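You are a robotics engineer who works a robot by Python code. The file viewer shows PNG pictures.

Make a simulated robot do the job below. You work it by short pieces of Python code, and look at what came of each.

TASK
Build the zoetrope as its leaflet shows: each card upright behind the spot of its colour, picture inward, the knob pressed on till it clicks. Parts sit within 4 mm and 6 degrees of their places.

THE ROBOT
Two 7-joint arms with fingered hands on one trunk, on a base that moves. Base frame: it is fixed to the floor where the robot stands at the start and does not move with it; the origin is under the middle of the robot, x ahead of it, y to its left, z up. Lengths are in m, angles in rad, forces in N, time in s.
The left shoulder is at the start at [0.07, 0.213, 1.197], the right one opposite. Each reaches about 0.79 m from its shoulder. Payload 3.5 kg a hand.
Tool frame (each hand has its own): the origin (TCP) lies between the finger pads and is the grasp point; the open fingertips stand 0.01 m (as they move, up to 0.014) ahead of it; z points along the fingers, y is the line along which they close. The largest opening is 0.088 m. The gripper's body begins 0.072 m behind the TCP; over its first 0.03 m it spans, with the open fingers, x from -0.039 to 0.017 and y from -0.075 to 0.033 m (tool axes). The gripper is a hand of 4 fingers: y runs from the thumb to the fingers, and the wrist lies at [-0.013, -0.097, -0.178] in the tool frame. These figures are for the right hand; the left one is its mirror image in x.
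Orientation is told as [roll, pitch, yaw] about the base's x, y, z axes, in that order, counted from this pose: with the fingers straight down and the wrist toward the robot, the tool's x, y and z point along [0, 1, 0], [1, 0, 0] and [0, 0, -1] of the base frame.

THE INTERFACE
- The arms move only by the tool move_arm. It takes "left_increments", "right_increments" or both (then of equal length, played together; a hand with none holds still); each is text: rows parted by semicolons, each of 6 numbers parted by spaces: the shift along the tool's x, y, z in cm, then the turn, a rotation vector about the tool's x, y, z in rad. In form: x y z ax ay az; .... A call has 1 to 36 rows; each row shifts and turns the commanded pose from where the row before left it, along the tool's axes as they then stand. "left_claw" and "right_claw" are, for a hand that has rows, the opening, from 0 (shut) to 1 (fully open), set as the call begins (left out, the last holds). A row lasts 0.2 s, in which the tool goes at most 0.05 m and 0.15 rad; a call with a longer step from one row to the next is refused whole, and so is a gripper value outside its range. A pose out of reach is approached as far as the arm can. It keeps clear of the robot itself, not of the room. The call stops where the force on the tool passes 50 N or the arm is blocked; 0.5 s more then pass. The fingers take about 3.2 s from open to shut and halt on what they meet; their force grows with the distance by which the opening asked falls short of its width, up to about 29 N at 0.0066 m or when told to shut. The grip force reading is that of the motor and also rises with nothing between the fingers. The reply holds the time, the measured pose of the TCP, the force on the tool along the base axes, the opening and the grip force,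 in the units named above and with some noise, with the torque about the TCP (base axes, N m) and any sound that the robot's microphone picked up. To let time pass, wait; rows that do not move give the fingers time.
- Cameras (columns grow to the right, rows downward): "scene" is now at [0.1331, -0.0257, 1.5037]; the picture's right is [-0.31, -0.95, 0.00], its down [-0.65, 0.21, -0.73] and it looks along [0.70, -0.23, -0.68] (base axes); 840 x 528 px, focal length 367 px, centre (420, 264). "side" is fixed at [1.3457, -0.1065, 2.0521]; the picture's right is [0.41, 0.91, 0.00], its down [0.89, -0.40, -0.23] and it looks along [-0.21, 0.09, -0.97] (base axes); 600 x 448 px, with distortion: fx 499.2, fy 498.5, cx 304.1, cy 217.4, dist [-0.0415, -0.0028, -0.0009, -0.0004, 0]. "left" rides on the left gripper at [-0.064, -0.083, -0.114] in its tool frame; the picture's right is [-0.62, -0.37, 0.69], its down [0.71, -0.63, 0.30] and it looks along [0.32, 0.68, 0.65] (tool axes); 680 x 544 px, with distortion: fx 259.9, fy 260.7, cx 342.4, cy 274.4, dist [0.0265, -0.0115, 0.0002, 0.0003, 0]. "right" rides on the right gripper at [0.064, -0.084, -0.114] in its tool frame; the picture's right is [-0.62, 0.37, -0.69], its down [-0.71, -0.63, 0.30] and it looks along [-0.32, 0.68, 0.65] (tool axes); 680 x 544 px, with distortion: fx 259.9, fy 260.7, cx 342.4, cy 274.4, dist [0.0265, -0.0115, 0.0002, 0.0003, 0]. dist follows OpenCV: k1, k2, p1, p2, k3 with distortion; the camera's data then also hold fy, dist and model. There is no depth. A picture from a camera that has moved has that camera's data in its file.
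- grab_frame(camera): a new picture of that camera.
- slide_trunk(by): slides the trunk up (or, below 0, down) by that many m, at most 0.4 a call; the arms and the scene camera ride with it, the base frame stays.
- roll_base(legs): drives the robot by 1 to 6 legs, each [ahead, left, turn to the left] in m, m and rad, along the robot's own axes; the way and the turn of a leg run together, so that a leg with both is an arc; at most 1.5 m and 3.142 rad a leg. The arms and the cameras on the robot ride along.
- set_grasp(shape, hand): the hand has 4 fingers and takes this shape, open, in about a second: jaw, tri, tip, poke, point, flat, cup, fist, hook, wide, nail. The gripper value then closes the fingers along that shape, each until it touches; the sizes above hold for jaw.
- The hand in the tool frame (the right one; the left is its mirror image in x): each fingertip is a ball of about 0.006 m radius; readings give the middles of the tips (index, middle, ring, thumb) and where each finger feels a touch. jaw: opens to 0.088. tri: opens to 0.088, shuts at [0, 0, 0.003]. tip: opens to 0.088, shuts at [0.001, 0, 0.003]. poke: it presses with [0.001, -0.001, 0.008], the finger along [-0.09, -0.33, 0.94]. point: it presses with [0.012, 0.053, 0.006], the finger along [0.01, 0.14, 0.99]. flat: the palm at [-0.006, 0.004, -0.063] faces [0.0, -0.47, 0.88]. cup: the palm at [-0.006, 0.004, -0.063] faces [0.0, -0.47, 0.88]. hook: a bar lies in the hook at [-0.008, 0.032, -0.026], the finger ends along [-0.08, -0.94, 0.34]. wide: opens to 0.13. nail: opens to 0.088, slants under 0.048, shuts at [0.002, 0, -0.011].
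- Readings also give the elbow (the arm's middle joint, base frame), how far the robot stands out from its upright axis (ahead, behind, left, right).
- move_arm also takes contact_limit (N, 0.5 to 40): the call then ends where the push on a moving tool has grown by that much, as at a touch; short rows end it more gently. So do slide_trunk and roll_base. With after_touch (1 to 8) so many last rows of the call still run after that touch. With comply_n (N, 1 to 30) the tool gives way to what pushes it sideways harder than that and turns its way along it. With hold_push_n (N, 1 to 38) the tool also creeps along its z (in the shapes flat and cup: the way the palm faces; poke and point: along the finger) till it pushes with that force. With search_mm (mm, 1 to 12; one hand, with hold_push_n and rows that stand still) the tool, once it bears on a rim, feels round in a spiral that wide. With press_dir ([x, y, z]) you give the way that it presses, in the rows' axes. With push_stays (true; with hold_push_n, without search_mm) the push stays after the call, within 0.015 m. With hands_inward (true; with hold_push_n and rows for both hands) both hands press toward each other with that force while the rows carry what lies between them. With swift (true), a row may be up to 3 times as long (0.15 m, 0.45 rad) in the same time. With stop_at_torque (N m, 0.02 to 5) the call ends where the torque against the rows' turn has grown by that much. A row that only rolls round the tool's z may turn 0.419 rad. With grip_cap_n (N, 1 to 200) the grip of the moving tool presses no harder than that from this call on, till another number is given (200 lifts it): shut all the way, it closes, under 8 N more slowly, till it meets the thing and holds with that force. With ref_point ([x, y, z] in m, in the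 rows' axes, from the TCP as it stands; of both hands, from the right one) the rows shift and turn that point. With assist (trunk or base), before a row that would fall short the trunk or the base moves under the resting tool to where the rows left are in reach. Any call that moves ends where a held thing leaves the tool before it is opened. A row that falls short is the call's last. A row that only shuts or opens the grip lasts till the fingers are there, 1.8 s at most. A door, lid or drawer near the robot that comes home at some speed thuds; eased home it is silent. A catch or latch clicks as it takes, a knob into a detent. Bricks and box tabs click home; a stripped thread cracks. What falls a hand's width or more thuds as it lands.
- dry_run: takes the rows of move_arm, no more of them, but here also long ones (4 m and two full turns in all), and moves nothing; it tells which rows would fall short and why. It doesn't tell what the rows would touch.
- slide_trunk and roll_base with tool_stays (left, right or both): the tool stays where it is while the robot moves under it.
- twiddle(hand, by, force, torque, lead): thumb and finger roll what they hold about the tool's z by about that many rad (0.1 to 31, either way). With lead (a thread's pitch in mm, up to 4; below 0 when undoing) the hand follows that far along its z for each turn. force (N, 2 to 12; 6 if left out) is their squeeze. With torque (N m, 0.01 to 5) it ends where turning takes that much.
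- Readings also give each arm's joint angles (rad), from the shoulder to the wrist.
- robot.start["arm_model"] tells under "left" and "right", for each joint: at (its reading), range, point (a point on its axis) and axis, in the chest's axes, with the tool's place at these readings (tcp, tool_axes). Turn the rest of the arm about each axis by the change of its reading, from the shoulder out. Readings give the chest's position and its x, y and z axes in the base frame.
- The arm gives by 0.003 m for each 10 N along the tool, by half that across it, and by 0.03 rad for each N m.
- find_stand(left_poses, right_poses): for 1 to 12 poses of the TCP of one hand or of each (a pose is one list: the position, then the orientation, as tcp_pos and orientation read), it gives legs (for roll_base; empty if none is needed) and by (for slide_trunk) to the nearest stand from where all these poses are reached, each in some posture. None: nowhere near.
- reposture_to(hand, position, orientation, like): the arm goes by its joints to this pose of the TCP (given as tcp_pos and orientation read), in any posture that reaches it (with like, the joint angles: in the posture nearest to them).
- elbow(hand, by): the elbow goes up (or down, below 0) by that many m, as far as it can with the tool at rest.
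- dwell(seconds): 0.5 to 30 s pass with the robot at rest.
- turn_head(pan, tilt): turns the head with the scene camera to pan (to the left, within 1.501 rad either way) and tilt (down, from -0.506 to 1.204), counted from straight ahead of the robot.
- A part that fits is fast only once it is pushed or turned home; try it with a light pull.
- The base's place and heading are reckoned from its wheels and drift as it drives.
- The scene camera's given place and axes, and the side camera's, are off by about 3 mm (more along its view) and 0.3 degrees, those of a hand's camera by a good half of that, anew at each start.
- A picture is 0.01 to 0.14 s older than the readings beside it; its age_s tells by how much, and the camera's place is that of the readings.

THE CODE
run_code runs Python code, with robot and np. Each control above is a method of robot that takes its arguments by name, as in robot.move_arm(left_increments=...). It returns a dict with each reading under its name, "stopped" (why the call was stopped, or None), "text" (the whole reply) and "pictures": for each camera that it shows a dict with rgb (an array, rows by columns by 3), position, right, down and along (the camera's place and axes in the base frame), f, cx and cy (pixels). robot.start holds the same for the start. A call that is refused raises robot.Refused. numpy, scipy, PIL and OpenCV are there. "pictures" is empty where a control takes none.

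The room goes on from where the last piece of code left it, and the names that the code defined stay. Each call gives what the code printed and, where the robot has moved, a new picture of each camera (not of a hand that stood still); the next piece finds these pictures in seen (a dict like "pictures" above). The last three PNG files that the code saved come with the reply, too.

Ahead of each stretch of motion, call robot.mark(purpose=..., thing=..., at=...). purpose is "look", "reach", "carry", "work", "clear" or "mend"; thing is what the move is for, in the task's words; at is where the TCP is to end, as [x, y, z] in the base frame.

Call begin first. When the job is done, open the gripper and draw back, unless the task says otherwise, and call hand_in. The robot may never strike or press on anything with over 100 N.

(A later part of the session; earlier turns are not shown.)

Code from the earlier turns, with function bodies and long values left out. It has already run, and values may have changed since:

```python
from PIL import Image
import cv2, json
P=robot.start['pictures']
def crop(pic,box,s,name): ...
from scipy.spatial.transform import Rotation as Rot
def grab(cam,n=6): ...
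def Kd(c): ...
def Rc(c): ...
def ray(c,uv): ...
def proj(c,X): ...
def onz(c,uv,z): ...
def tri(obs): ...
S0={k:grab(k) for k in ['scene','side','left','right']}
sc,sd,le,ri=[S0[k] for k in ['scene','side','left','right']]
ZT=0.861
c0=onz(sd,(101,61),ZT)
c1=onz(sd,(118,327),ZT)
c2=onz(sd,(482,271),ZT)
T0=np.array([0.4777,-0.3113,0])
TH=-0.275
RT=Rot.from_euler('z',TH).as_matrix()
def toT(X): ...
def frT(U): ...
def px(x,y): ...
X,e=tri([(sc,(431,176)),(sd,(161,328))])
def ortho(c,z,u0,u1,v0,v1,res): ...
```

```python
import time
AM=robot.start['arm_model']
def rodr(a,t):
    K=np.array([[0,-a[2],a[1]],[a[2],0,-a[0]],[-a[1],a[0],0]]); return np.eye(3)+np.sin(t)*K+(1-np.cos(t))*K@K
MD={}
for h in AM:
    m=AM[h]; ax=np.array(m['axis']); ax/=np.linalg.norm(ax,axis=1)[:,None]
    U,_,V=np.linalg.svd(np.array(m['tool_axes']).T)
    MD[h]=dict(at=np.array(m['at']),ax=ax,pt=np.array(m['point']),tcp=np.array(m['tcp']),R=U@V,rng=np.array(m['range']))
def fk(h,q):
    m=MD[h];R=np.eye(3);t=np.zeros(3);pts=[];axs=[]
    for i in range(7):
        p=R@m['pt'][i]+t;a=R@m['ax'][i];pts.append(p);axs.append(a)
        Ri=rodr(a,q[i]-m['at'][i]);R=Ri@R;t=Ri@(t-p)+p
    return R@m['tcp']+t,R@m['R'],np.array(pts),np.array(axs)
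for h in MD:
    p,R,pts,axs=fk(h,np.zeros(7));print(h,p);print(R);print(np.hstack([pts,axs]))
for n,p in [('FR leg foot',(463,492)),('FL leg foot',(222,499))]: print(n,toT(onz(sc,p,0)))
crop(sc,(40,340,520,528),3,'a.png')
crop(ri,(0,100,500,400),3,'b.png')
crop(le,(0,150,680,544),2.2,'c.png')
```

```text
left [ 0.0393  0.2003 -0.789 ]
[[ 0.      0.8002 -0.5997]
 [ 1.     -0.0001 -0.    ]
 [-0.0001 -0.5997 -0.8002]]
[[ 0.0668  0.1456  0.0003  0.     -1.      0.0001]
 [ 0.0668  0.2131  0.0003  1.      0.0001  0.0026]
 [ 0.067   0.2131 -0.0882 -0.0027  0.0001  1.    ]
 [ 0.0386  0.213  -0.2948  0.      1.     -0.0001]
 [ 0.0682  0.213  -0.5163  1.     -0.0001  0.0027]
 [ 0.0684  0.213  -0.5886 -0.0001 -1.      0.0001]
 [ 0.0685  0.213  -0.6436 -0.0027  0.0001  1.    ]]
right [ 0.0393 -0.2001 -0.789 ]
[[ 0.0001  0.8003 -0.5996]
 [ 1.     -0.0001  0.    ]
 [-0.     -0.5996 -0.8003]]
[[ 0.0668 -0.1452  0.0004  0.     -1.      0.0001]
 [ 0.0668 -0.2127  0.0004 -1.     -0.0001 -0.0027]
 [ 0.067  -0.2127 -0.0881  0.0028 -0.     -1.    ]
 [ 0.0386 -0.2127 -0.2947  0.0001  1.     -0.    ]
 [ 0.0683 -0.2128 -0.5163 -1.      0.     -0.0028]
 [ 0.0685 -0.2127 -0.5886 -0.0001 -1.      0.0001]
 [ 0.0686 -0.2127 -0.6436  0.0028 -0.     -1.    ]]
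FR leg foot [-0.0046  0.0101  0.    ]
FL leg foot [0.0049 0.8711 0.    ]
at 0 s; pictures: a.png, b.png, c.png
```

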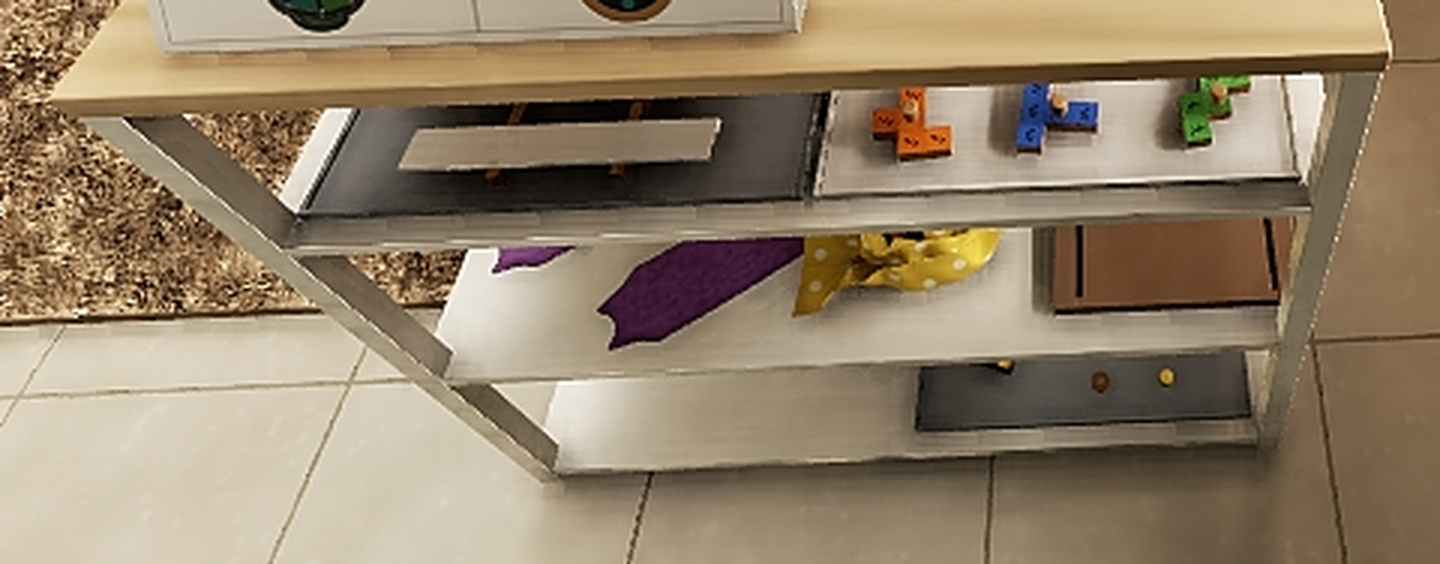

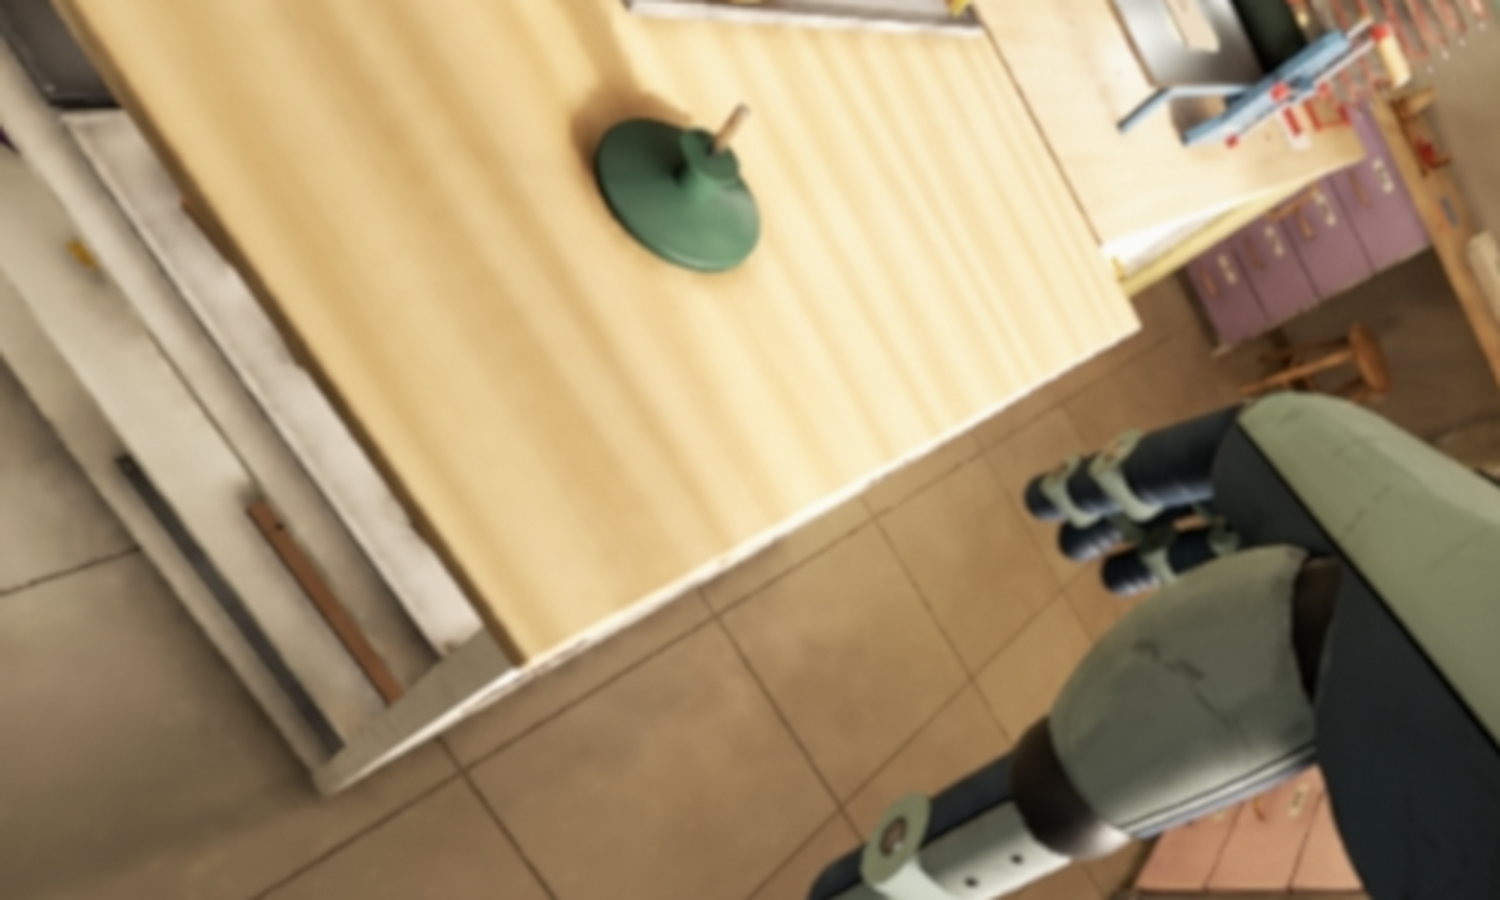

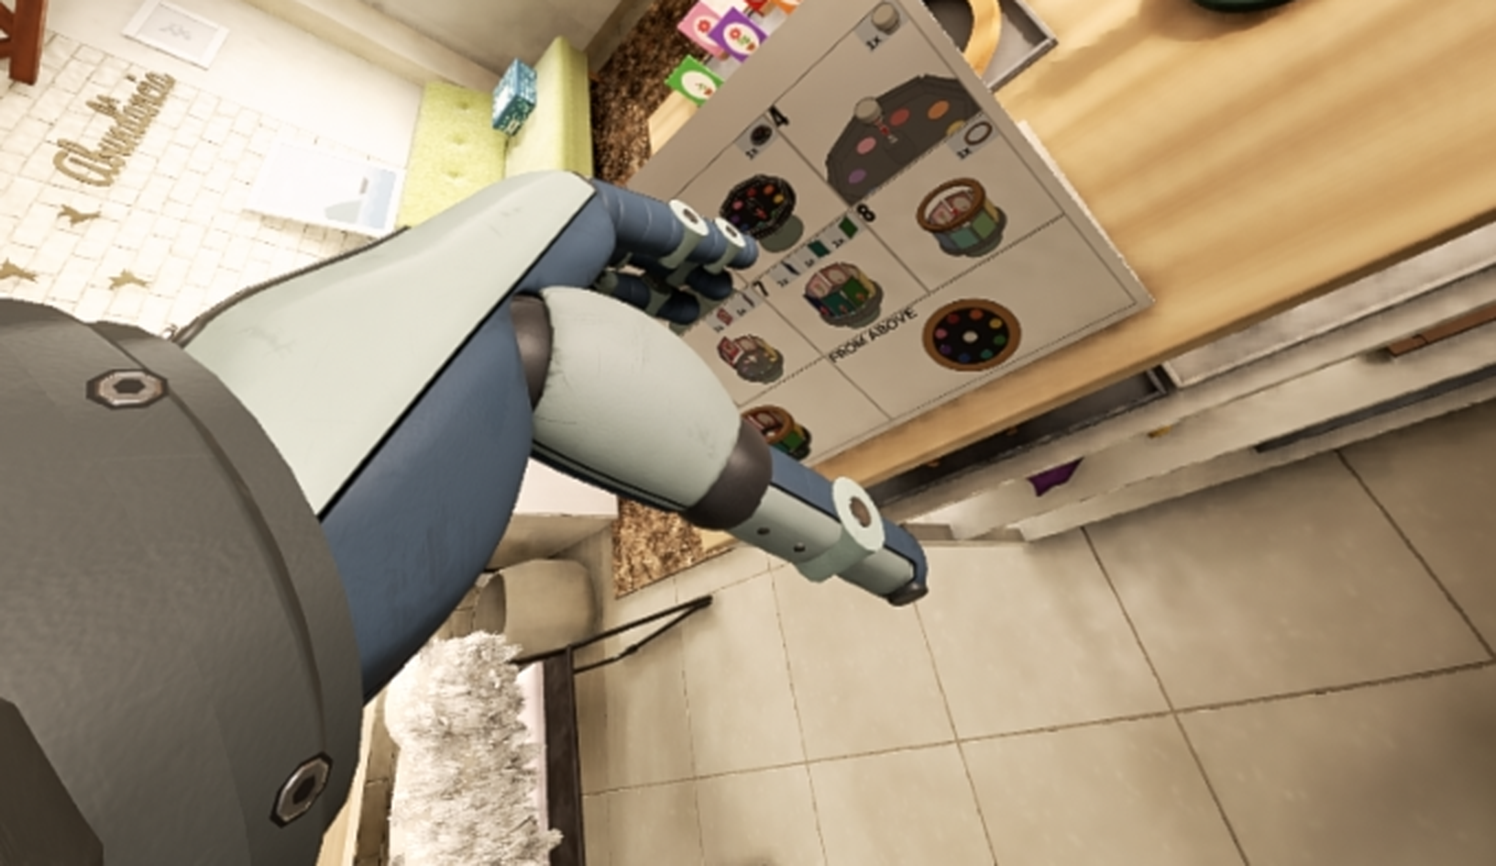

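```python
D=np.deg2rad
R0=np.array([[0,1,0],[1,0,0],[0,0,-1.]]).T
def Rz(a): return rodr([0,0,1.],a)
def tool(psi,roll=0,pitch=0):
    # psi: azimuth of tool y (deg); roll about tool y; pitch about tool x
    return Rz(D(psi))@R0@rodr([0,1.,0],D(roll))@rodr([1.,0,0],D(pitch))
def tochest(st,p,R):
    # st=(u,v,heading deg,chest z)
    Q=Rz(D(st[2])); return Q.T@(np.array(p)-[st[0],st[1],st[3]]),Q.T@R
def ikstep(h,q,p,R,it=60,lam=.02):
    rng=MD[h]['rng'];q=q.copy()
    for i in range(it):
        P,Rr,pts,axs=fk(h,q)
        e=np.r_[p-P,.2*Rot.from_matrix(R@Rr.T).as_rotvec()]
        if np.linalg.norm(e)<2e-4: break
        J=np.vstack([np.cross(axs,P-pts).T,.2*axs.T])
        w=np.ones(7)
        for k in range(3):
            Jw=J*w; dq=Jw.T@np.linalg.solve(Jw@Jw.T+lam**2*np.eye(6),e)
            bad=((q+dq<rng[:,0]+.04)&(dq<0))|((q+dq>rng[:,1]-.04)&(dq>0))
            if not bad.any(): break
            w[bad]=0
        q+=dq*min(1,.3/max(np.abs(dq).max(),1e-9))
    return q,np.linalg.norm(e)
def follow(h,q,p,R,n=20):
    P,Rr,_,_=fk(h,q);rv=Rot.from_matrix(R@Rr.T).as_rotvec();w=0
    for s in np.linspace(0,1,n+1)[1:]:
        q,e=ikstep(h,q,P+s*(p-P),Rot.from_rotvec(s*rv).as_matrix()@Rr);w=max(w,e)
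    return q,w
def wdist(h,st,p,R):
    pc,Rc_=tochest(st,p,R); s=1 if h=='left' else -1
    return np.linalg.norm(pc+Rc_@[.013*s,-.097,-.178]-[.0668,.213*s,0])
def leafdist(h,st,q):
    P,R,pts,_=fk(h,q);ch=np.vstack([pts[[1,3,4,5]],P]);ch=ch@Rz(D(st[2])).T+[st[0],st[1],st[3]]
    A=np.vstack([np.linspace(ch[i],ch[i+1],15) for i in range(4)])
    E=np.linspace([.176,.398,1.125],[.175,.82,1.125],30)
    return np.linalg.norm(A[:,None]-E[None],axis=2).min(),ch[1]
def seq(h,st,L,q=None):
    q=MD[h]['at'].copy() if q is None else q
    for n,p,R in L:
        q,w=follow(h,q,*tochest(st,p,R));ld,el=leafdist(h,st,q)
        print(f'{n:10s} err {w:.4f} wd {wdist(h,st,p,R):.3f} leaf {ld:.3f}',np.round(q,2),np.round(el,2))
    return q
PIN=np.array([.22,.211,0])
F1=(-.295,.33,-55,1.27)
print('F1');qL=seq('left',F1,[('spacer',[.483,.562,.872],tool(20)),('pin',[.22,.211,.92],tool(-30)),('disc',[.354,.648,.885],tool(90)),('mid',[.3,.35,1.0],tool(0)),('pin',[.22,.211,.94],tool(-90))])
def slot(phi,inside,roll=0,z=.99):
    return PIN+[.07*np.cos(D(phi)),.07*np.sin(D(phi)),z],tool(phi if inside else phi+180,roll)
SR=(.55,-.295,165,1.16);SR2=(.93,-.19,185,1.14)
print(tool(180,20)[:,2],tool(0,-20)[:,2])
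print('R');q=seq('right',SR,[('pin',[.22,.211,.96],tool(140)),('mid',[.5,.3,1.05],tool(70)),('yellow0',[.646,.394,.943],tool(0)),('mid',[.5,.3,1.05],tool(100)),('Y',*slot(195,1)),('orange',[.564,.52,.943],tool(180,-15)),('O',*slot(240,0,-15))])
print('R2');q=seq('right',SR2,[('red',[.642,.572,.943],tool(180,-5)),('R',*slot(-75,0,-5)),('pink',[.641,.655,.943],tool(180,-30)),('Pk',*slot(-30,0,-30)),('purple',[.563,.61,.943],tool(180,-22)),('Pu',*slot(15,0,-22)),('green',[.562,.69,.943],tool(180,-50))],q)
```

```text
F1
spacer     err 0.0367 wd 0.538 leaf 0.023 [ 2.69  2.    0.48  0.95  0.67  0.52 -1.39] [0.13 0.57 1.16]
pin        err 0.0136 wd 0.310 leaf 0.024 [ 2.86  2.12  0.1   2.22  1.01  1.01 -1.1 ] [0.12 0.55 1.12]
disc       err 0.0002 wd 0.496 leaf 0.096 [2.07 1.63 0.42 1.08 1.28 0.31 0.52] [0.16 0.56 1.24]
mid        err 0.0002 wd 0.302 leaf 0.062 [ 1.51  1.74  1.53  2.22  1.37  0.69 -0.18] [0.15 0.59 1.27]
pin        err 0.0001 wd 0.361 leaf 0.081 [ 1.44  1.59  1.29  2.01  0.57  0.   -1.85] [0.17 0.55 1.26]
[-0.     -0.342  -0.9397] [ 0.     -0.342  -0.9397]
R
pin        err 0.0000 wd 0.332 leaf 0.241 [ 2.29 -0.16 -0.91  2.13 -0.69  0.28  0.14] [ 0.31 -0.04  1.34]
mid        err 0.0000 wd 0.291 leaf 0.343 [ 2.47 -0.04 -1.44  2.3  -0.39 -0.09  0.65] [ 0.36 -0.01  1.39]
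yellow0    err 0.0000 wd 0.455 leaf 0.343 [ 2.23  0.67 -1.28  1.58 -0.08 -0.7   1.65] [0.42 0.17 1.29]
mid        err 0.0000 wd 0.287 leaf 0.347 [ 2.63  0.11 -1.59  2.31 -0.68  0.03 -0.04] [0.42 0.02 1.41]
Y          err 0.0000 wd 0.425 leaf 0.182 [ 2.32  0.18 -0.81  1.64 -1.08 -0.18 -0.61] [0.34 0.06 1.34]
orange     err 0.0313 wd 0.573 leaf 0.416 [ 2.92  1.49 -1.82  0.27 -1.4  -0.42 -0.64] [0.62 0.21 1.16]
O          err 0.0001 wd 0.460 leaf 0.280 [ 2.24 -0.33 -0.47  1.55  0.13 -1.11  1.48] [ 0.29 -0.09  1.32]
R2
red        err 0.0132 wd 0.563 leaf 0.500 [ 2.84  1.39 -1.59  0.4  -1.22 -0.55 -0.36] [0.81 0.31 1.17]
R          err 0.0002 wd 0.586 leaf 0.295 [ 1.79  0.03 -0.74  0.41 -0.28 -1.27  1.48] [0.55 0.02 1.18]
pink       err 0.0002 wd 0.572 leaf 0.500 [ 1.58  1.39 -1.95  0.09 -0.79  0.84  0.48] [0.79 0.31 1.15]
Pk         err 0.0002 wd 0.521 leaf 0.280 [ 1.74 -0.32 -1.48  1.05 -0.82 -0.45  1.03] [ 0.57 -0.07  1.19]
purple     err 0.0002 wd 0.570 leaf 0.428 [ 1.6   1.24 -2.08  0.11 -0.83  0.88  0.7 ] [0.75 0.3  1.16]
Pu         err 0.0002 wd 0.486 leaf 0.241 [ 1.69 -0.07 -1.7   1.19 -1.22  0.47  0.26] [ 0.55 -0.    1.18]
green      err 0.0002 wd 0.581 leaf 0.427 [ 1.4   1.16 -1.45  0.33 -0.55  0.55  0.18] [0.73 0.29 1.12]
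at 0 s; pictures: none, as the robot has not moved
```

```python
last=dict(robot.start)
def ori2R(o): return Rot.from_euler('xyz',o).as_matrix()@R0
def R2ori(R): return Rot.from_matrix(R@R0.T).as_euler('xyz')
def meas(h,r=None):
    r=r or last; return np.array(r[h+'_tcp_pos']),ori2R(r[h+'_orientation'])
def rows_of(start,poses):
    p0,Ra=start;out=[]
    for p,R in poses:
        d=Ra.T@(np.array(p)-p0)*100;rv=Rot.from_matrix(Ra.T@R).as_rotvec()
        out.append(' '.join(f'{x:.4f}' for x in d)+' '+' '.join(f'{x:.5f}' for x in rv));p0,Ra=np.array(p),R
    return '; '.join(out)
def dry(h,st,L):
    ps=[]
    for n,p,R in L:
        pc,Rc_=tochest(st,p,R);A=np.array(last['chest axes']).T;ps.append((A@pc+last['chest position'],Rot.from_matrix(A@Rc_).as_matrix()))
    r=robot.dry_run(**{h+'_increments':rows_of(meas(h),ps)});print({k:v for k,v in r.items() if k!='pictures'})
F1r=(-.295,.45,60,1.27)
L=[('spacer',[.483,.562,.872],tool(30)),('pin',[.22,.211,.92],tool(-20)),('disc',[.354,.648,.885],tool(90)),('pin',[.22,.211,.94],tool(-90))]
seq('right',F1r,L);dry('right',F1r,L)
dry('right',SR2,[('red',[.642,.572,.943],tool(180,-5)),('R',*slot(-75,0,-5)),('pink',[.641,.655,.943],tool(180,-30)),('Pk',*slot(-30,0,-30)),('purple',[.563,.61,.943],tool(180,-22)),('Pu',*slot(15,0,-22))])
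def wp(p,R): return [float(x) for x in np.r_[frT(p),R2ori(RT@R)]]
for h in ('left','right'):
  for n,p,R in [('knob',[.589,.703,.88],tool(90)),('knob',[.589,.703,.88],tool(-90)),('disc',[.354,.648,.885],tool(30)),('pink',[.641,.655,.943],tool(0))]:
    r=robot.find_stand(**{h+'_poses':[wp(p,R)]});print(h,n,r['text'])
```

```text
spacer     err 0.0002 wd 0.540 leaf 0.114 [ 1.59  0.63 -0.57  0.98 -0.51  0.12  0.21] [0.2  0.51 1.25]
pin        err 0.0001 wd 0.314 leaf 0.154 [ 1.95  1.04 -1.24  2.18 -1.05  0.83 -0.23] [0.22 0.37 1.31]
disc       err 0.0002 wd 0.512 leaf 0.117 [ 1.64  0.58 -0.57  1.03 -1.07 -0.02 -0.68] [0.19 0.52 1.26]
pin        err 0.0002 wd 0.335 leaf 0.076 [ 2.22  0.74 -0.94  2.13  0.23  0.06  1.56] [0.2  0.44 1.38]
{'stopped': None, 'text': 'every row is in reach\nright fingertips at the last pose, as now bent (base frame): [[0.012, -0.595, 0.866], [0.004, -0.584, 0.865], [-0.003, -0.572, 0.868], [0.095, -0.541, 0.867]]', 'every row is in reach': '', 'right fingertips at the last pose, as now bent (base frame)': [[0.012, -0.595, 0.866], [0.004, -0.584, 0.865], [-0.003, -0.572, 0.868], [0.095, -0.541, 0.867]]}
{'stopped': None, 'text': 'right hand would fall short: row 1 (row 1: joint 1 at its end (1 is at the shoulder); short by 0.023 m and 0.0 rad; another posture of the arm reaches the last pose; with assist the robot looks for a place from which the rows are in reach)\nright fingertips at the last pose, as now bent (base frame): [[0.652, -0.461, 1.044], [0.656, -0.474, 1.048], [0.658, -0.486, 1.056], [0.556, -0.483, 1.047]]', 'right hand would fall short': 'row 1 (row 1: joint 1 at its end (1 is at the shoulder); short by 0.023 m and 0.0 rad; another posture of the arm reaches the last pose; with assist the robot looks for a place from which the rows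 are in reach)', 'right fingertips at the last pose, as now bent (base frame)': [[0.652, -0.461, 1.044], [0.656, -0.474, 1.048], [0.658, -0.486, 1.056], [0.556, -0.483, 1.047]]}
left knob legs: None
by: None
left knob legs: [[1.05, 0.75, 0.0], [0.0, 0.0, -1.571]]
by: 0.0
left disc legs: [[0.3, 0.15, 0.0], [0.0, 0.0, -0.524]]
by: 0.0
left pink legs: [[1.05, 0.75, 0.0], [0.0, 0.0, -1.571]]
by: -0.1
right knob legs: [[1.05, 0.75, 0.0]]
by: 0.0
right knob legs: [[0.825, 0.825, 0.0]]
by: -0.1
right disc legs: [[0.3, 0.225, 0.0], [0.0, 0.0, 0.524]]
by: 0.0
right pink legs: [[1.05, 0.75, 0.0]]
by: 0.0
at 0 s; pictures: scene, side
```

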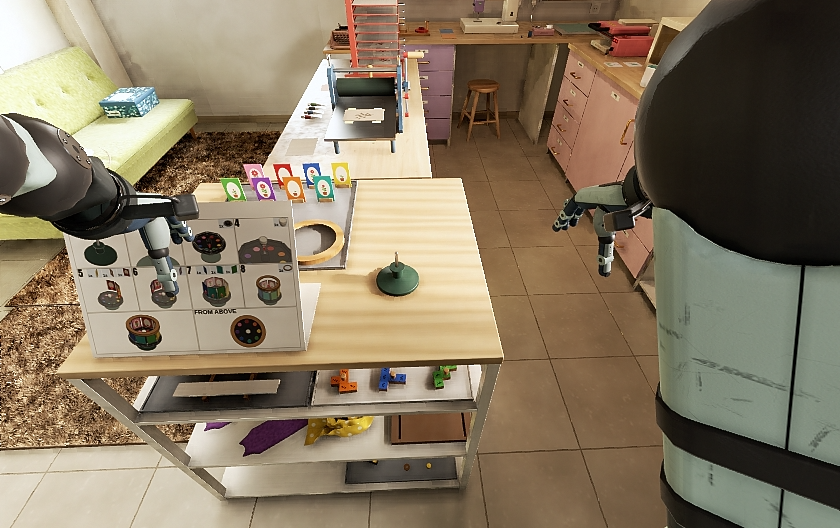

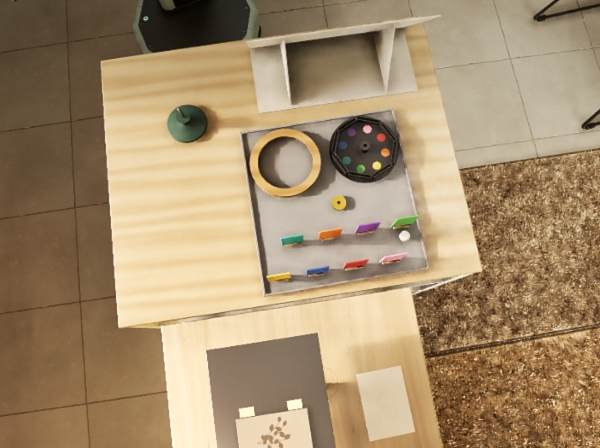

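```python
LOG=[];PICS={}
OFF=np.zeros(3)   # table = Rz(OFF[2]) @ toT(odom) + OFF[:2]
def o2t(X): return toT(X)@Rz(OFF[2]).T+[OFF[0],OFF[1],0]
def t2o(U): return frT((np.array(U,float)-[OFF[0],OFF[1],0])@Rz(OFF[2]))
def o2tR(R): return Rz(OFF[2])@RT.T@R
def t2oR(R): return RT@Rz(-OFF[2])@R
def camT(c):
    c=dict(c);R=o2tR(Rc(c).T).T;c['position']=o2t(c['position']);c['right'],c['down'],c['along']=R;return c
def camW(c):
    c=dict(c);R=(RT.T@Rc(c).T).T;c['position']=toT(c['position']);c['right'],c['down'],c['along']=R;return c
def stand():
    x,y,th=last['robot x, y, heading'];p=o2t([x,y,0]);return (p[0],p[1],np.rad2deg(th-TH+OFF[2]),last['chest position'][2])
def upd(r):
    global last
    last={**last,**{k:v for k,v in r.items()}};LOG.append({k:v for k,v in r.items() if k!='pictures'});return r
def leg(a,b):
    d=(Rz(-D(a[2]))@[b[0]-a[0],b[1]-a[1],0])[:2];t=D(b[2]-a[2])
    if abs(t)>1e-6:
        V=np.array([[np.sin(t),np.cos(t)-1],[1-np.cos(t),np.sin(t)]])/t;d=np.linalg.solve(V,d)
    return [float(d[0]),float(d[1]),float(t)]
def mark(purpose,thing,at): robot.mark(purpose=purpose,thing=thing,at=[float(x) for x in t2o(at)])
def snap(name,cams=('scene','side','left','right'),n=5):
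    PICS[name]={k:grab(k,n) for k in cams};PICS[name]['r']={k:v for k,v in last.items() if k!='pictures'};return PICS[name]
PICS['s0']={**S0,'r':{k:v for k,v in last.items() if k!='pictures'}}
lg=leg(stand(),F1r);print(stand(),lg)
mark('reach','spacer',[.483,.562,.873])
r=upd(robot.slide_trunk(by=0.07));print(r['stopped'])
r=upd(robot.roll_base(legs=[[x*.5 for x in lg]]));print(r['text']);print(stand())
s=snap('s1')
```

```text
(np.float64(-0.5425359345870404), np.float64(0.17068965897724048), np.float64(15.641747807071475), 1.1982) [0.37613161850783206, 0.07059829130621136, 0.7741975511965977]
None
time_s: 3.8
left_tcp_pos: [0.6133, 0.421, 1.2667]
left_orientation: [0.001, 0.003, 0.388]
left_force: [0.0, -0.3, -0.2]
left_torque: [0.0, 0.01, -0.01]
left_finger_gap: 0.0873
left_grasp_force: 0.1
left_shape: jaw
left_fingertips: [[-0.0048, 0.0494, 0.0016], [0.0088, 0.0496, 0.0026], [0.023, 0.0499, 0.0002], [-0.0004, -0.0505, 0.0006]]
left_joint angles: [2.717, 0.36, 0.703, 1.735, 0.84, -0.36, -0.269]
left_elbow: [0.2491, 0.4274, 1.5137]
right_tcp_pos: [0.7104, -0.0903, 1.2419]
right_orientation: [-0.001, 0.003, 0.39]
right_force: [1.7, 0.5, 0.1]
right_torque: [0.02, 0.03, -0.02]
right_finger_gap: 0.0876
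right_grasp_force: 0.2
right_shape: jaw
right_fingertips: [[0.0051, 0.0483, 0.0021], [-0.0094, 0.0495, 0.0035], [-0.0229, 0.05, -0.0002], [-0.0006, -0.05, 0.0009]]
right_joint angles: [2.744, -0.244, -1.073, 2.053, -1.025, -0.293, -0.188]
right_elbow: [0.4197, -0.0089, 1.5332]
trunk travel left (down, up): [-0.83, 0.01]
robot x, y, heading: [0.1735, 0.0709, 0.391]
stands out: [0.606, 0.265, 0.372, 0.409]
chest position: [0.177, 0.0728, 1.2672]
chest axes: [[0.9251, 0.3796, -0.0039], [-0.3796, 0.9251, -0.0002], [0.0036, 0.0016, 1.0]]
head pan, tilt: [-0.312, 0.745]
(np.float64(-0.39655498442313636), np.float64(0.28523433231146306), np.float64(38.15898915571283), 1.2672)
at 4 s; pictures: scene, right, left, side
```

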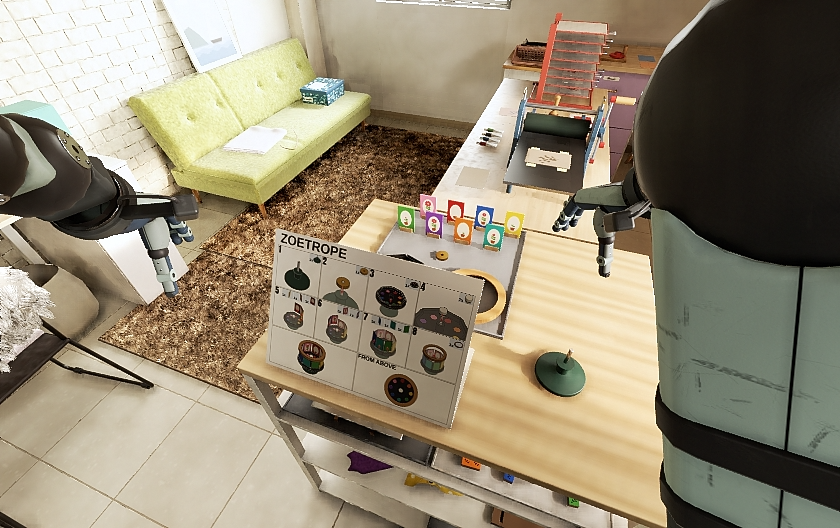

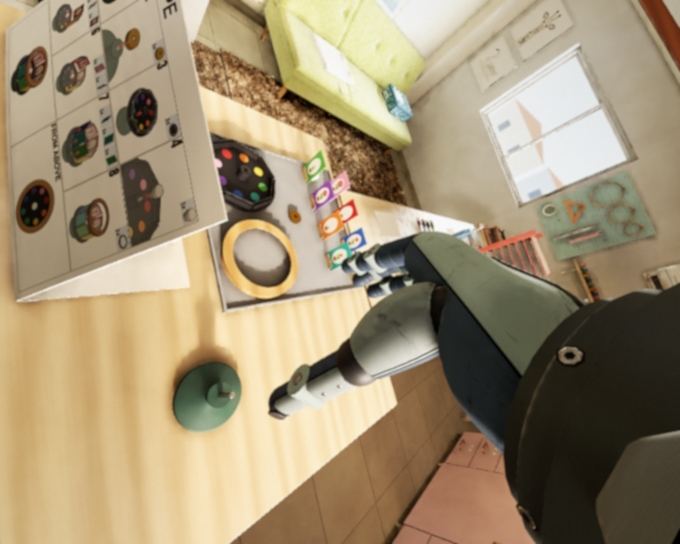

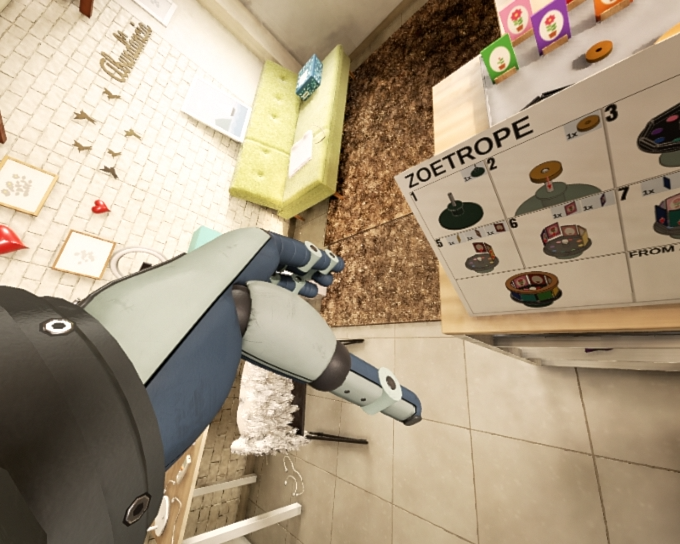

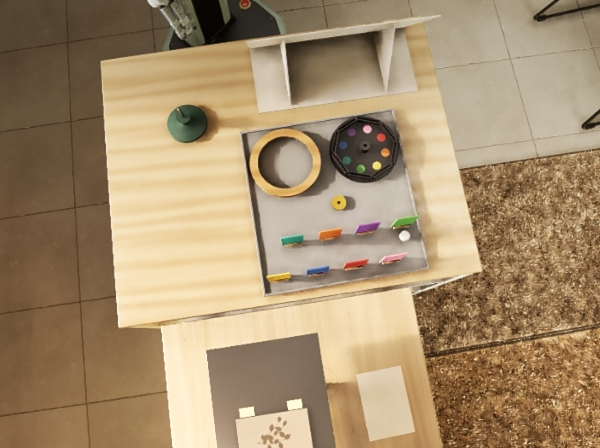

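```python
def rect(c,o,ex,ey,w,h):
    X,Y=np.meshgrid(np.linspace(0,1,w),np.linspace(0,1,h))
    Pt=np.array(o)+X.reshape(-1,1)*np.array(ex)+Y.reshape(-1,1)*np.array(ey)
    uv=proj(c,Pt).astype(np.float32).reshape(h,w,2);return cv2.remap(c['rgb'],uv[...,0],uv[...,1],cv2.INTER_CUBIC)
s=PICS['s1']
a=[rect(camT(s[k]),[.176,.825,1.125],[0,-.43,0],[-.146,0,-.264],900,630) for k in('scene','left','right')]+[rect(camT(S0['left']),[.176,.825,1.125],[0,-.43,0],[-.146,0,-.264],900,630)]
Image.fromarray(np.vstack([np.hstack(a[:2]),np.hstack(a[2:])])).save('a.png')
def zoom(c,ctr,half,s,gamma=1.,curves=(),pts=(),grid=True):
    x0,y0=int(round(ctr[0]-half)),int(round(ctr[1]-half));n=int(2*half*s)
    M=np.array([[s,0,-x0*s],[0,s,-y0*s]],float)
    im=cv2.warpAffine((255*(c['rgb']/255.)**gamma).astype(np.uint8),M,(n,n),flags=cv2.INTER_CUBIC)
    cols=[(0,255,255),(255,0,255),(0,255,0),(255,0,0),(0,0,255)]
    for i,C in enumerate(curves):
        uv=(proj(c,C)-[x0,y0])*s;cv2.polylines(im,[np.round(uv*16).astype(np.int32)],False,cols[i%5],1,cv2.LINE_AA,4)
    for X in pts:
        uv=(proj(c,X)[0]-[x0,y0])*s;cv2.circle(im,tuple(int(v) for v in np.round(uv)),3,(0,255,255),1)
    if grid:
        st=10 if s>=5 else 20 if s>=2.5 else 50
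        for g in range(-(-x0//st)*st,int(x0+2*half),st):
            X=int((g-x0)*s);cv2.line(im,(X,0),(X,8),(255,0,0),1);cv2.putText(im,str(g),(X-12,20),0,.4,(255,0,0),1)
        for g in range(-(-y0//st)*st,int(y0+2*half),st):
            Y=int((g-y0)*s);cv2.line(im,(0,Y),(8,Y),(255,0,0),1);cv2.putText(im,str(g),(10,Y+4),0,.4,(255,0,0),1)
    return im
def circ(c,r,n=60):
    t=np.linspace(0,2*np.pi,n);return np.array(c)+r*np.c_[np.cos(t),np.sin(t),0*t]
def sheet(ims,name,cols=3):
    h=max(i.shape[0] for i in ims);w=max(i.shape[1] for i in ims);rows=-(-len(ims)//cols)
    A=np.zeros((rows*h,min(cols,len(ims))*w,3),np.uint8)
    for k,i in enumerate(ims): A[k//cols*h:k//cols*h+i.shape[0],k%cols*w:k%cols*w+i.shape[1]]=i
    Image.fromarray(A).save(name)
cs=[camT(s[k]) for k in('scene','left','right')]+[camW(s['side']),camT(S0['right'])]
sheet([zoom(c,proj(c,[.483,.562,.872])[0],20,12,pts=[[.483,.562,.872]]) for c in cs],'b.png')
cs=[camT(s[k]) for k in('scene','right')]+[camW(s['side'])]+[camT(S0[k]) for k in('scene','left','right')]
sheet([zoom(c,proj(c,[.22,.211,.91])[0],45,6,pts=[[.22,.2113,.955],[.22,.2113,.91]]) for c in cs],'c.png')
```

```text
at 4 s; pictures: a.png, b.png, c.png
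```

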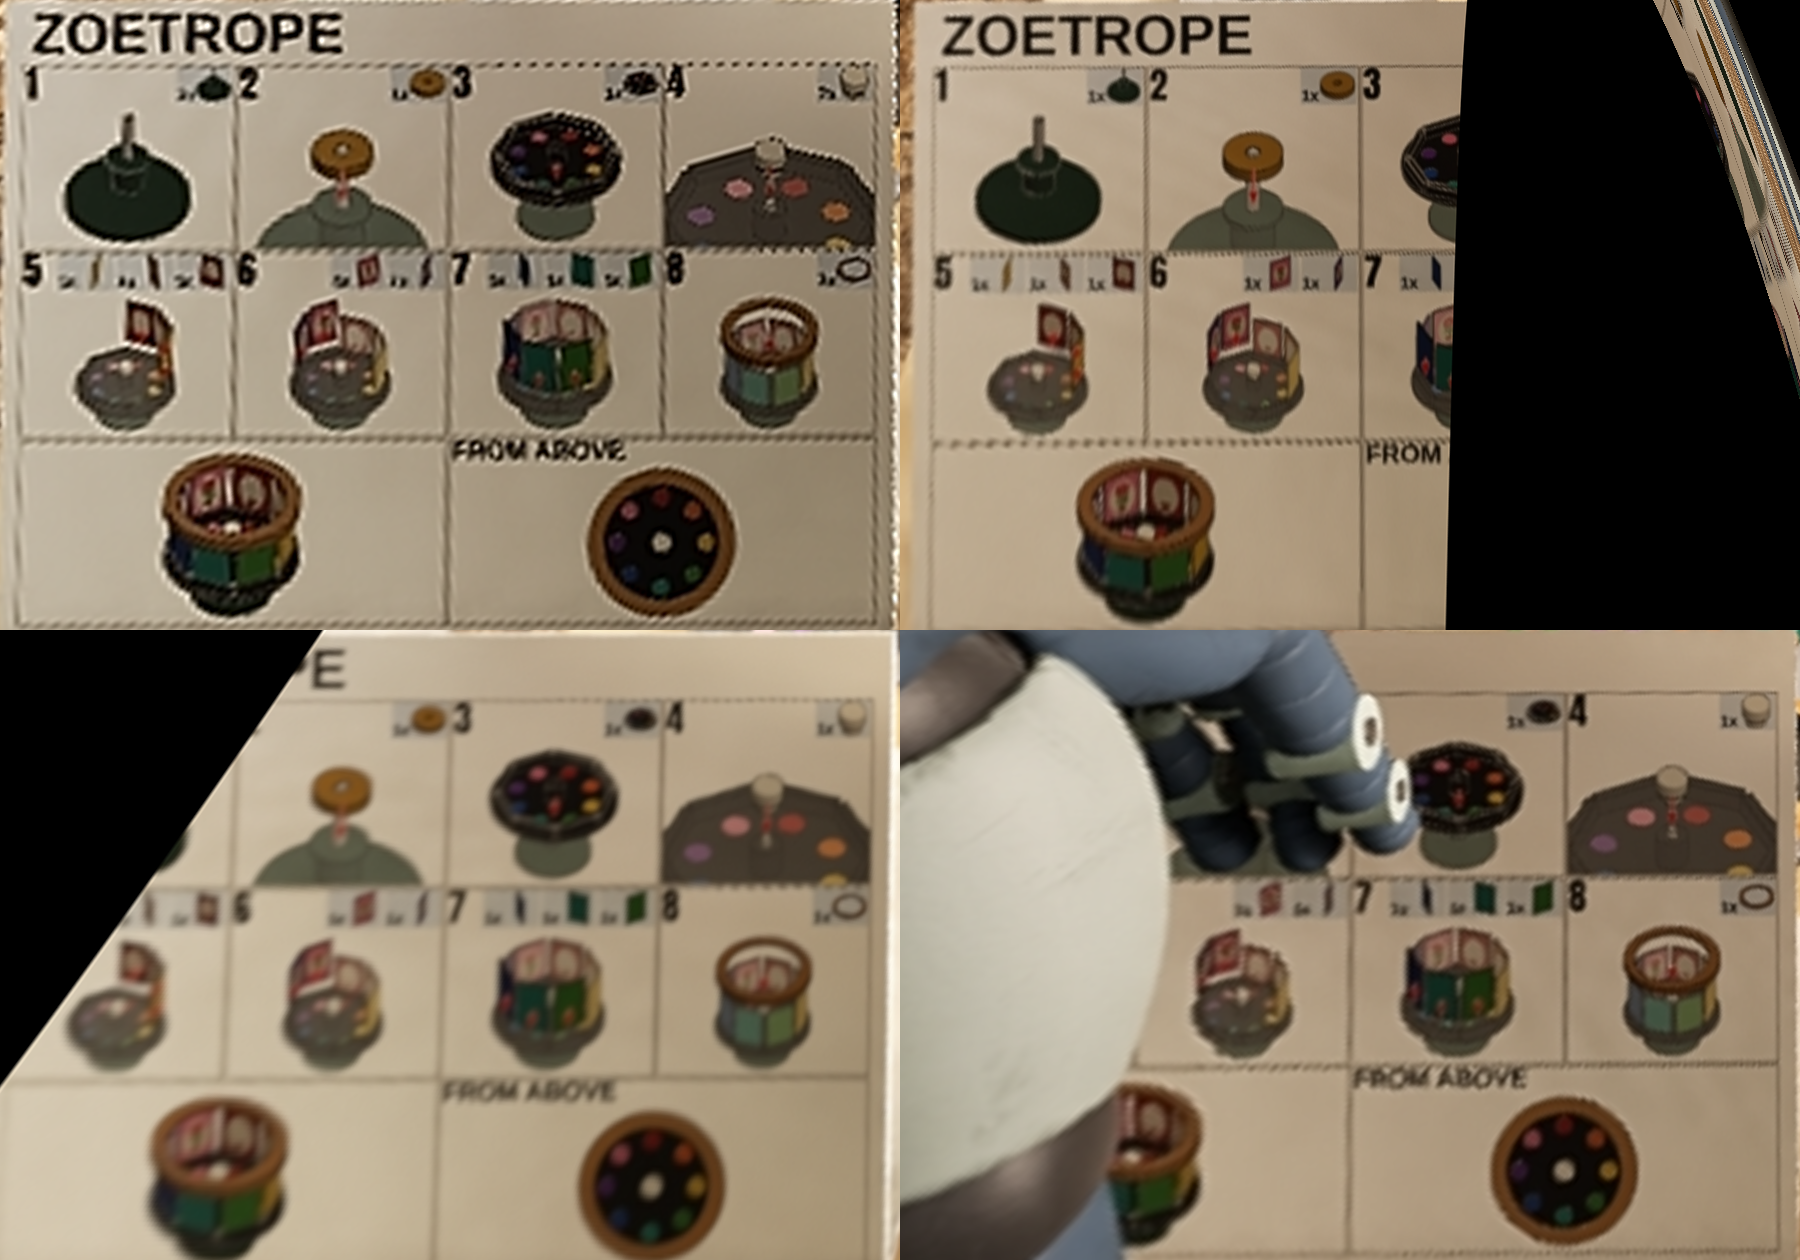

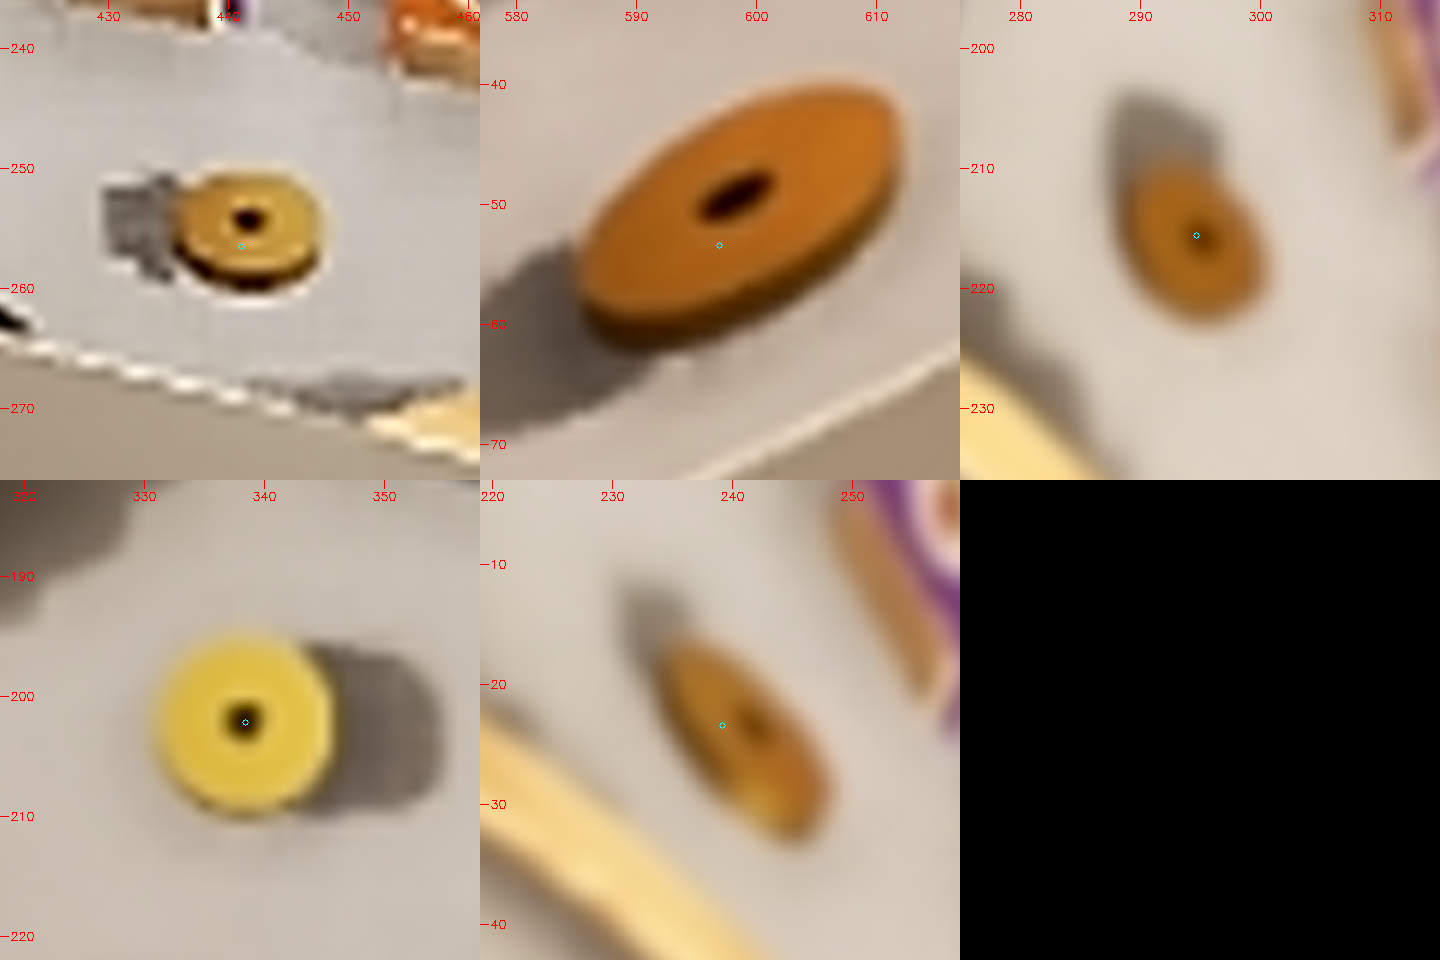

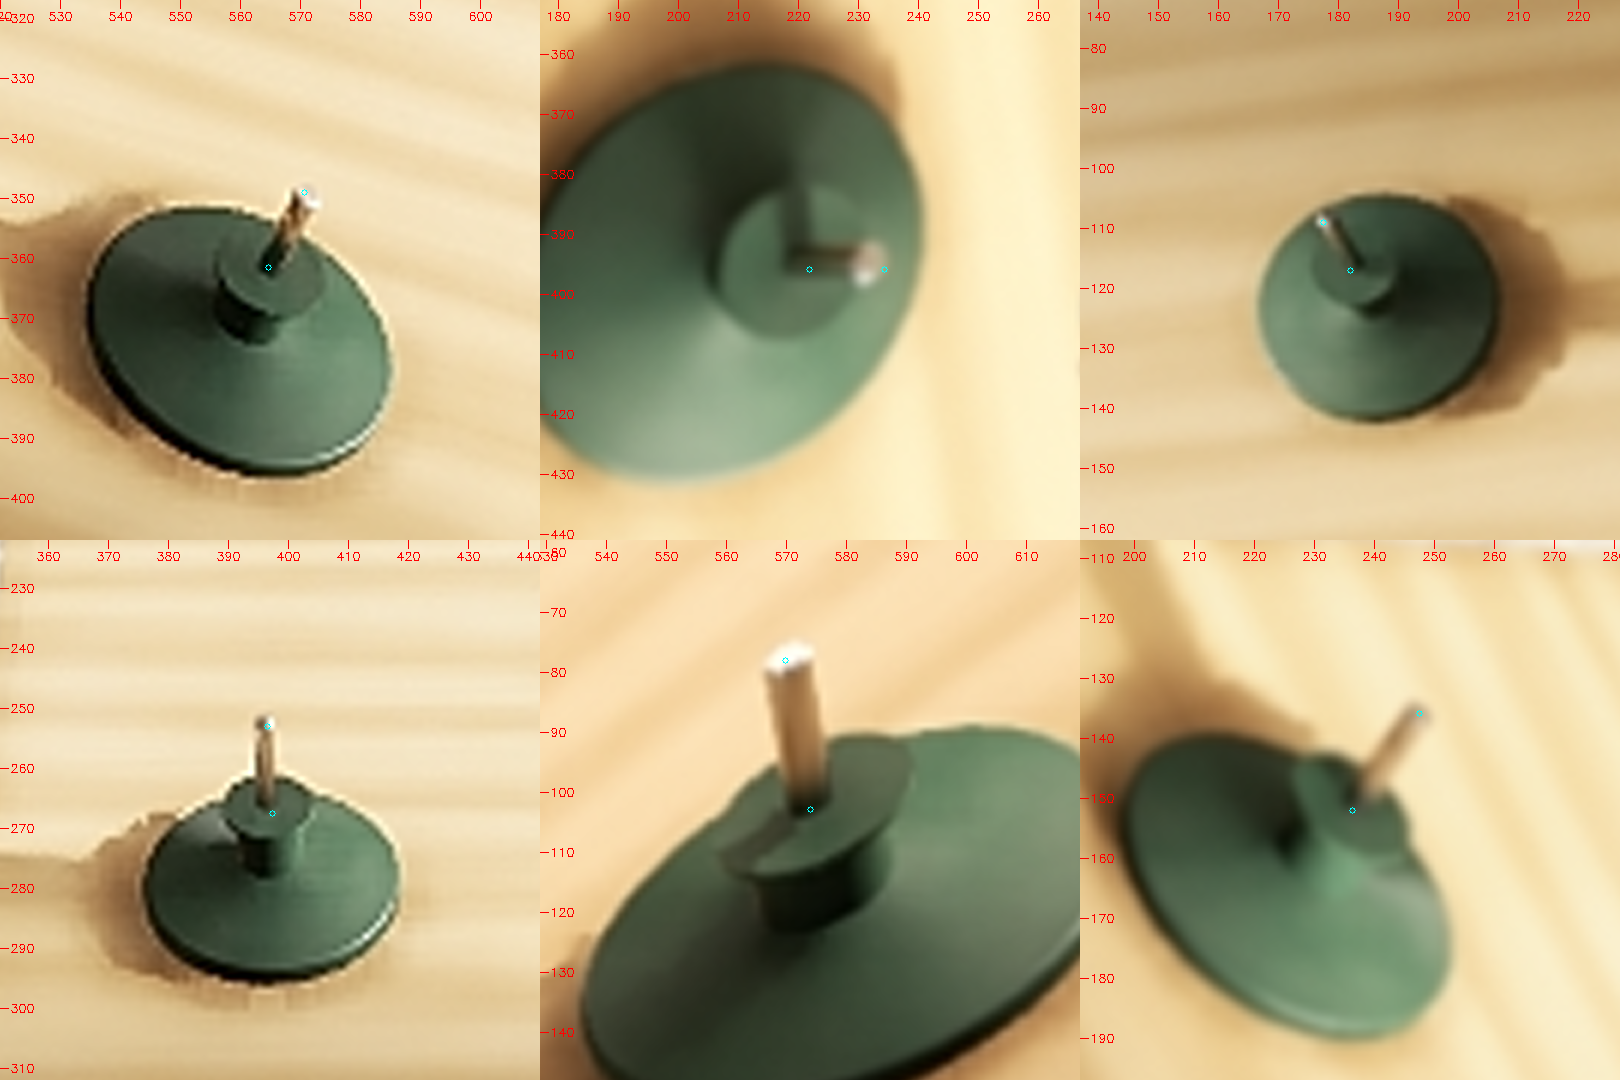

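```python
def grab(cam,n=6):
    ps=[robot.grab_frame(camera=cam)['pictures'][cam] for i in range(n)]
    p=dict(ps[-1]);p['rgb']=(np.mean([q['rgb'] for q in ps],0)+.5).astype(np.uint8)
    p['sd']=np.r_[np.std([q['position'] for q in ps],0),np.std([q['along'] for q in ps],0)]
    for k in('position','right','down','along'): p[k]=np.mean([q[k] for q in ps],0)
    return p
F1r=(-.298,.45,60,1.267)
r=upd(robot.roll_base(legs=[leg(stand(),F1r)]));print(r['stopped'],r['time_s'],stand())
s=snap('s2')
for k in('scene','left','right'): print(k,s[k]['sd'])
print(o2t(meas('right')[0]),last['right_joint angles'])
```

```text
None 6.1 (np.float64(-0.2958330814048149), np.float64(0.44602680182533005), np.float64(59.243836016527126), 1.2664)
scene [0. 0. 0. 0. 0. 0.]
left [0. 0. 0. 0. 0. 0.]
right [0. 0. 0. 0. 0. 0.]
[0.2316 0.6431 1.2407] [2.742, -0.244, -1.072, 2.049, -1.025, -0.293, -0.187]
at 6 s; pictures: scene, right, left, side
```

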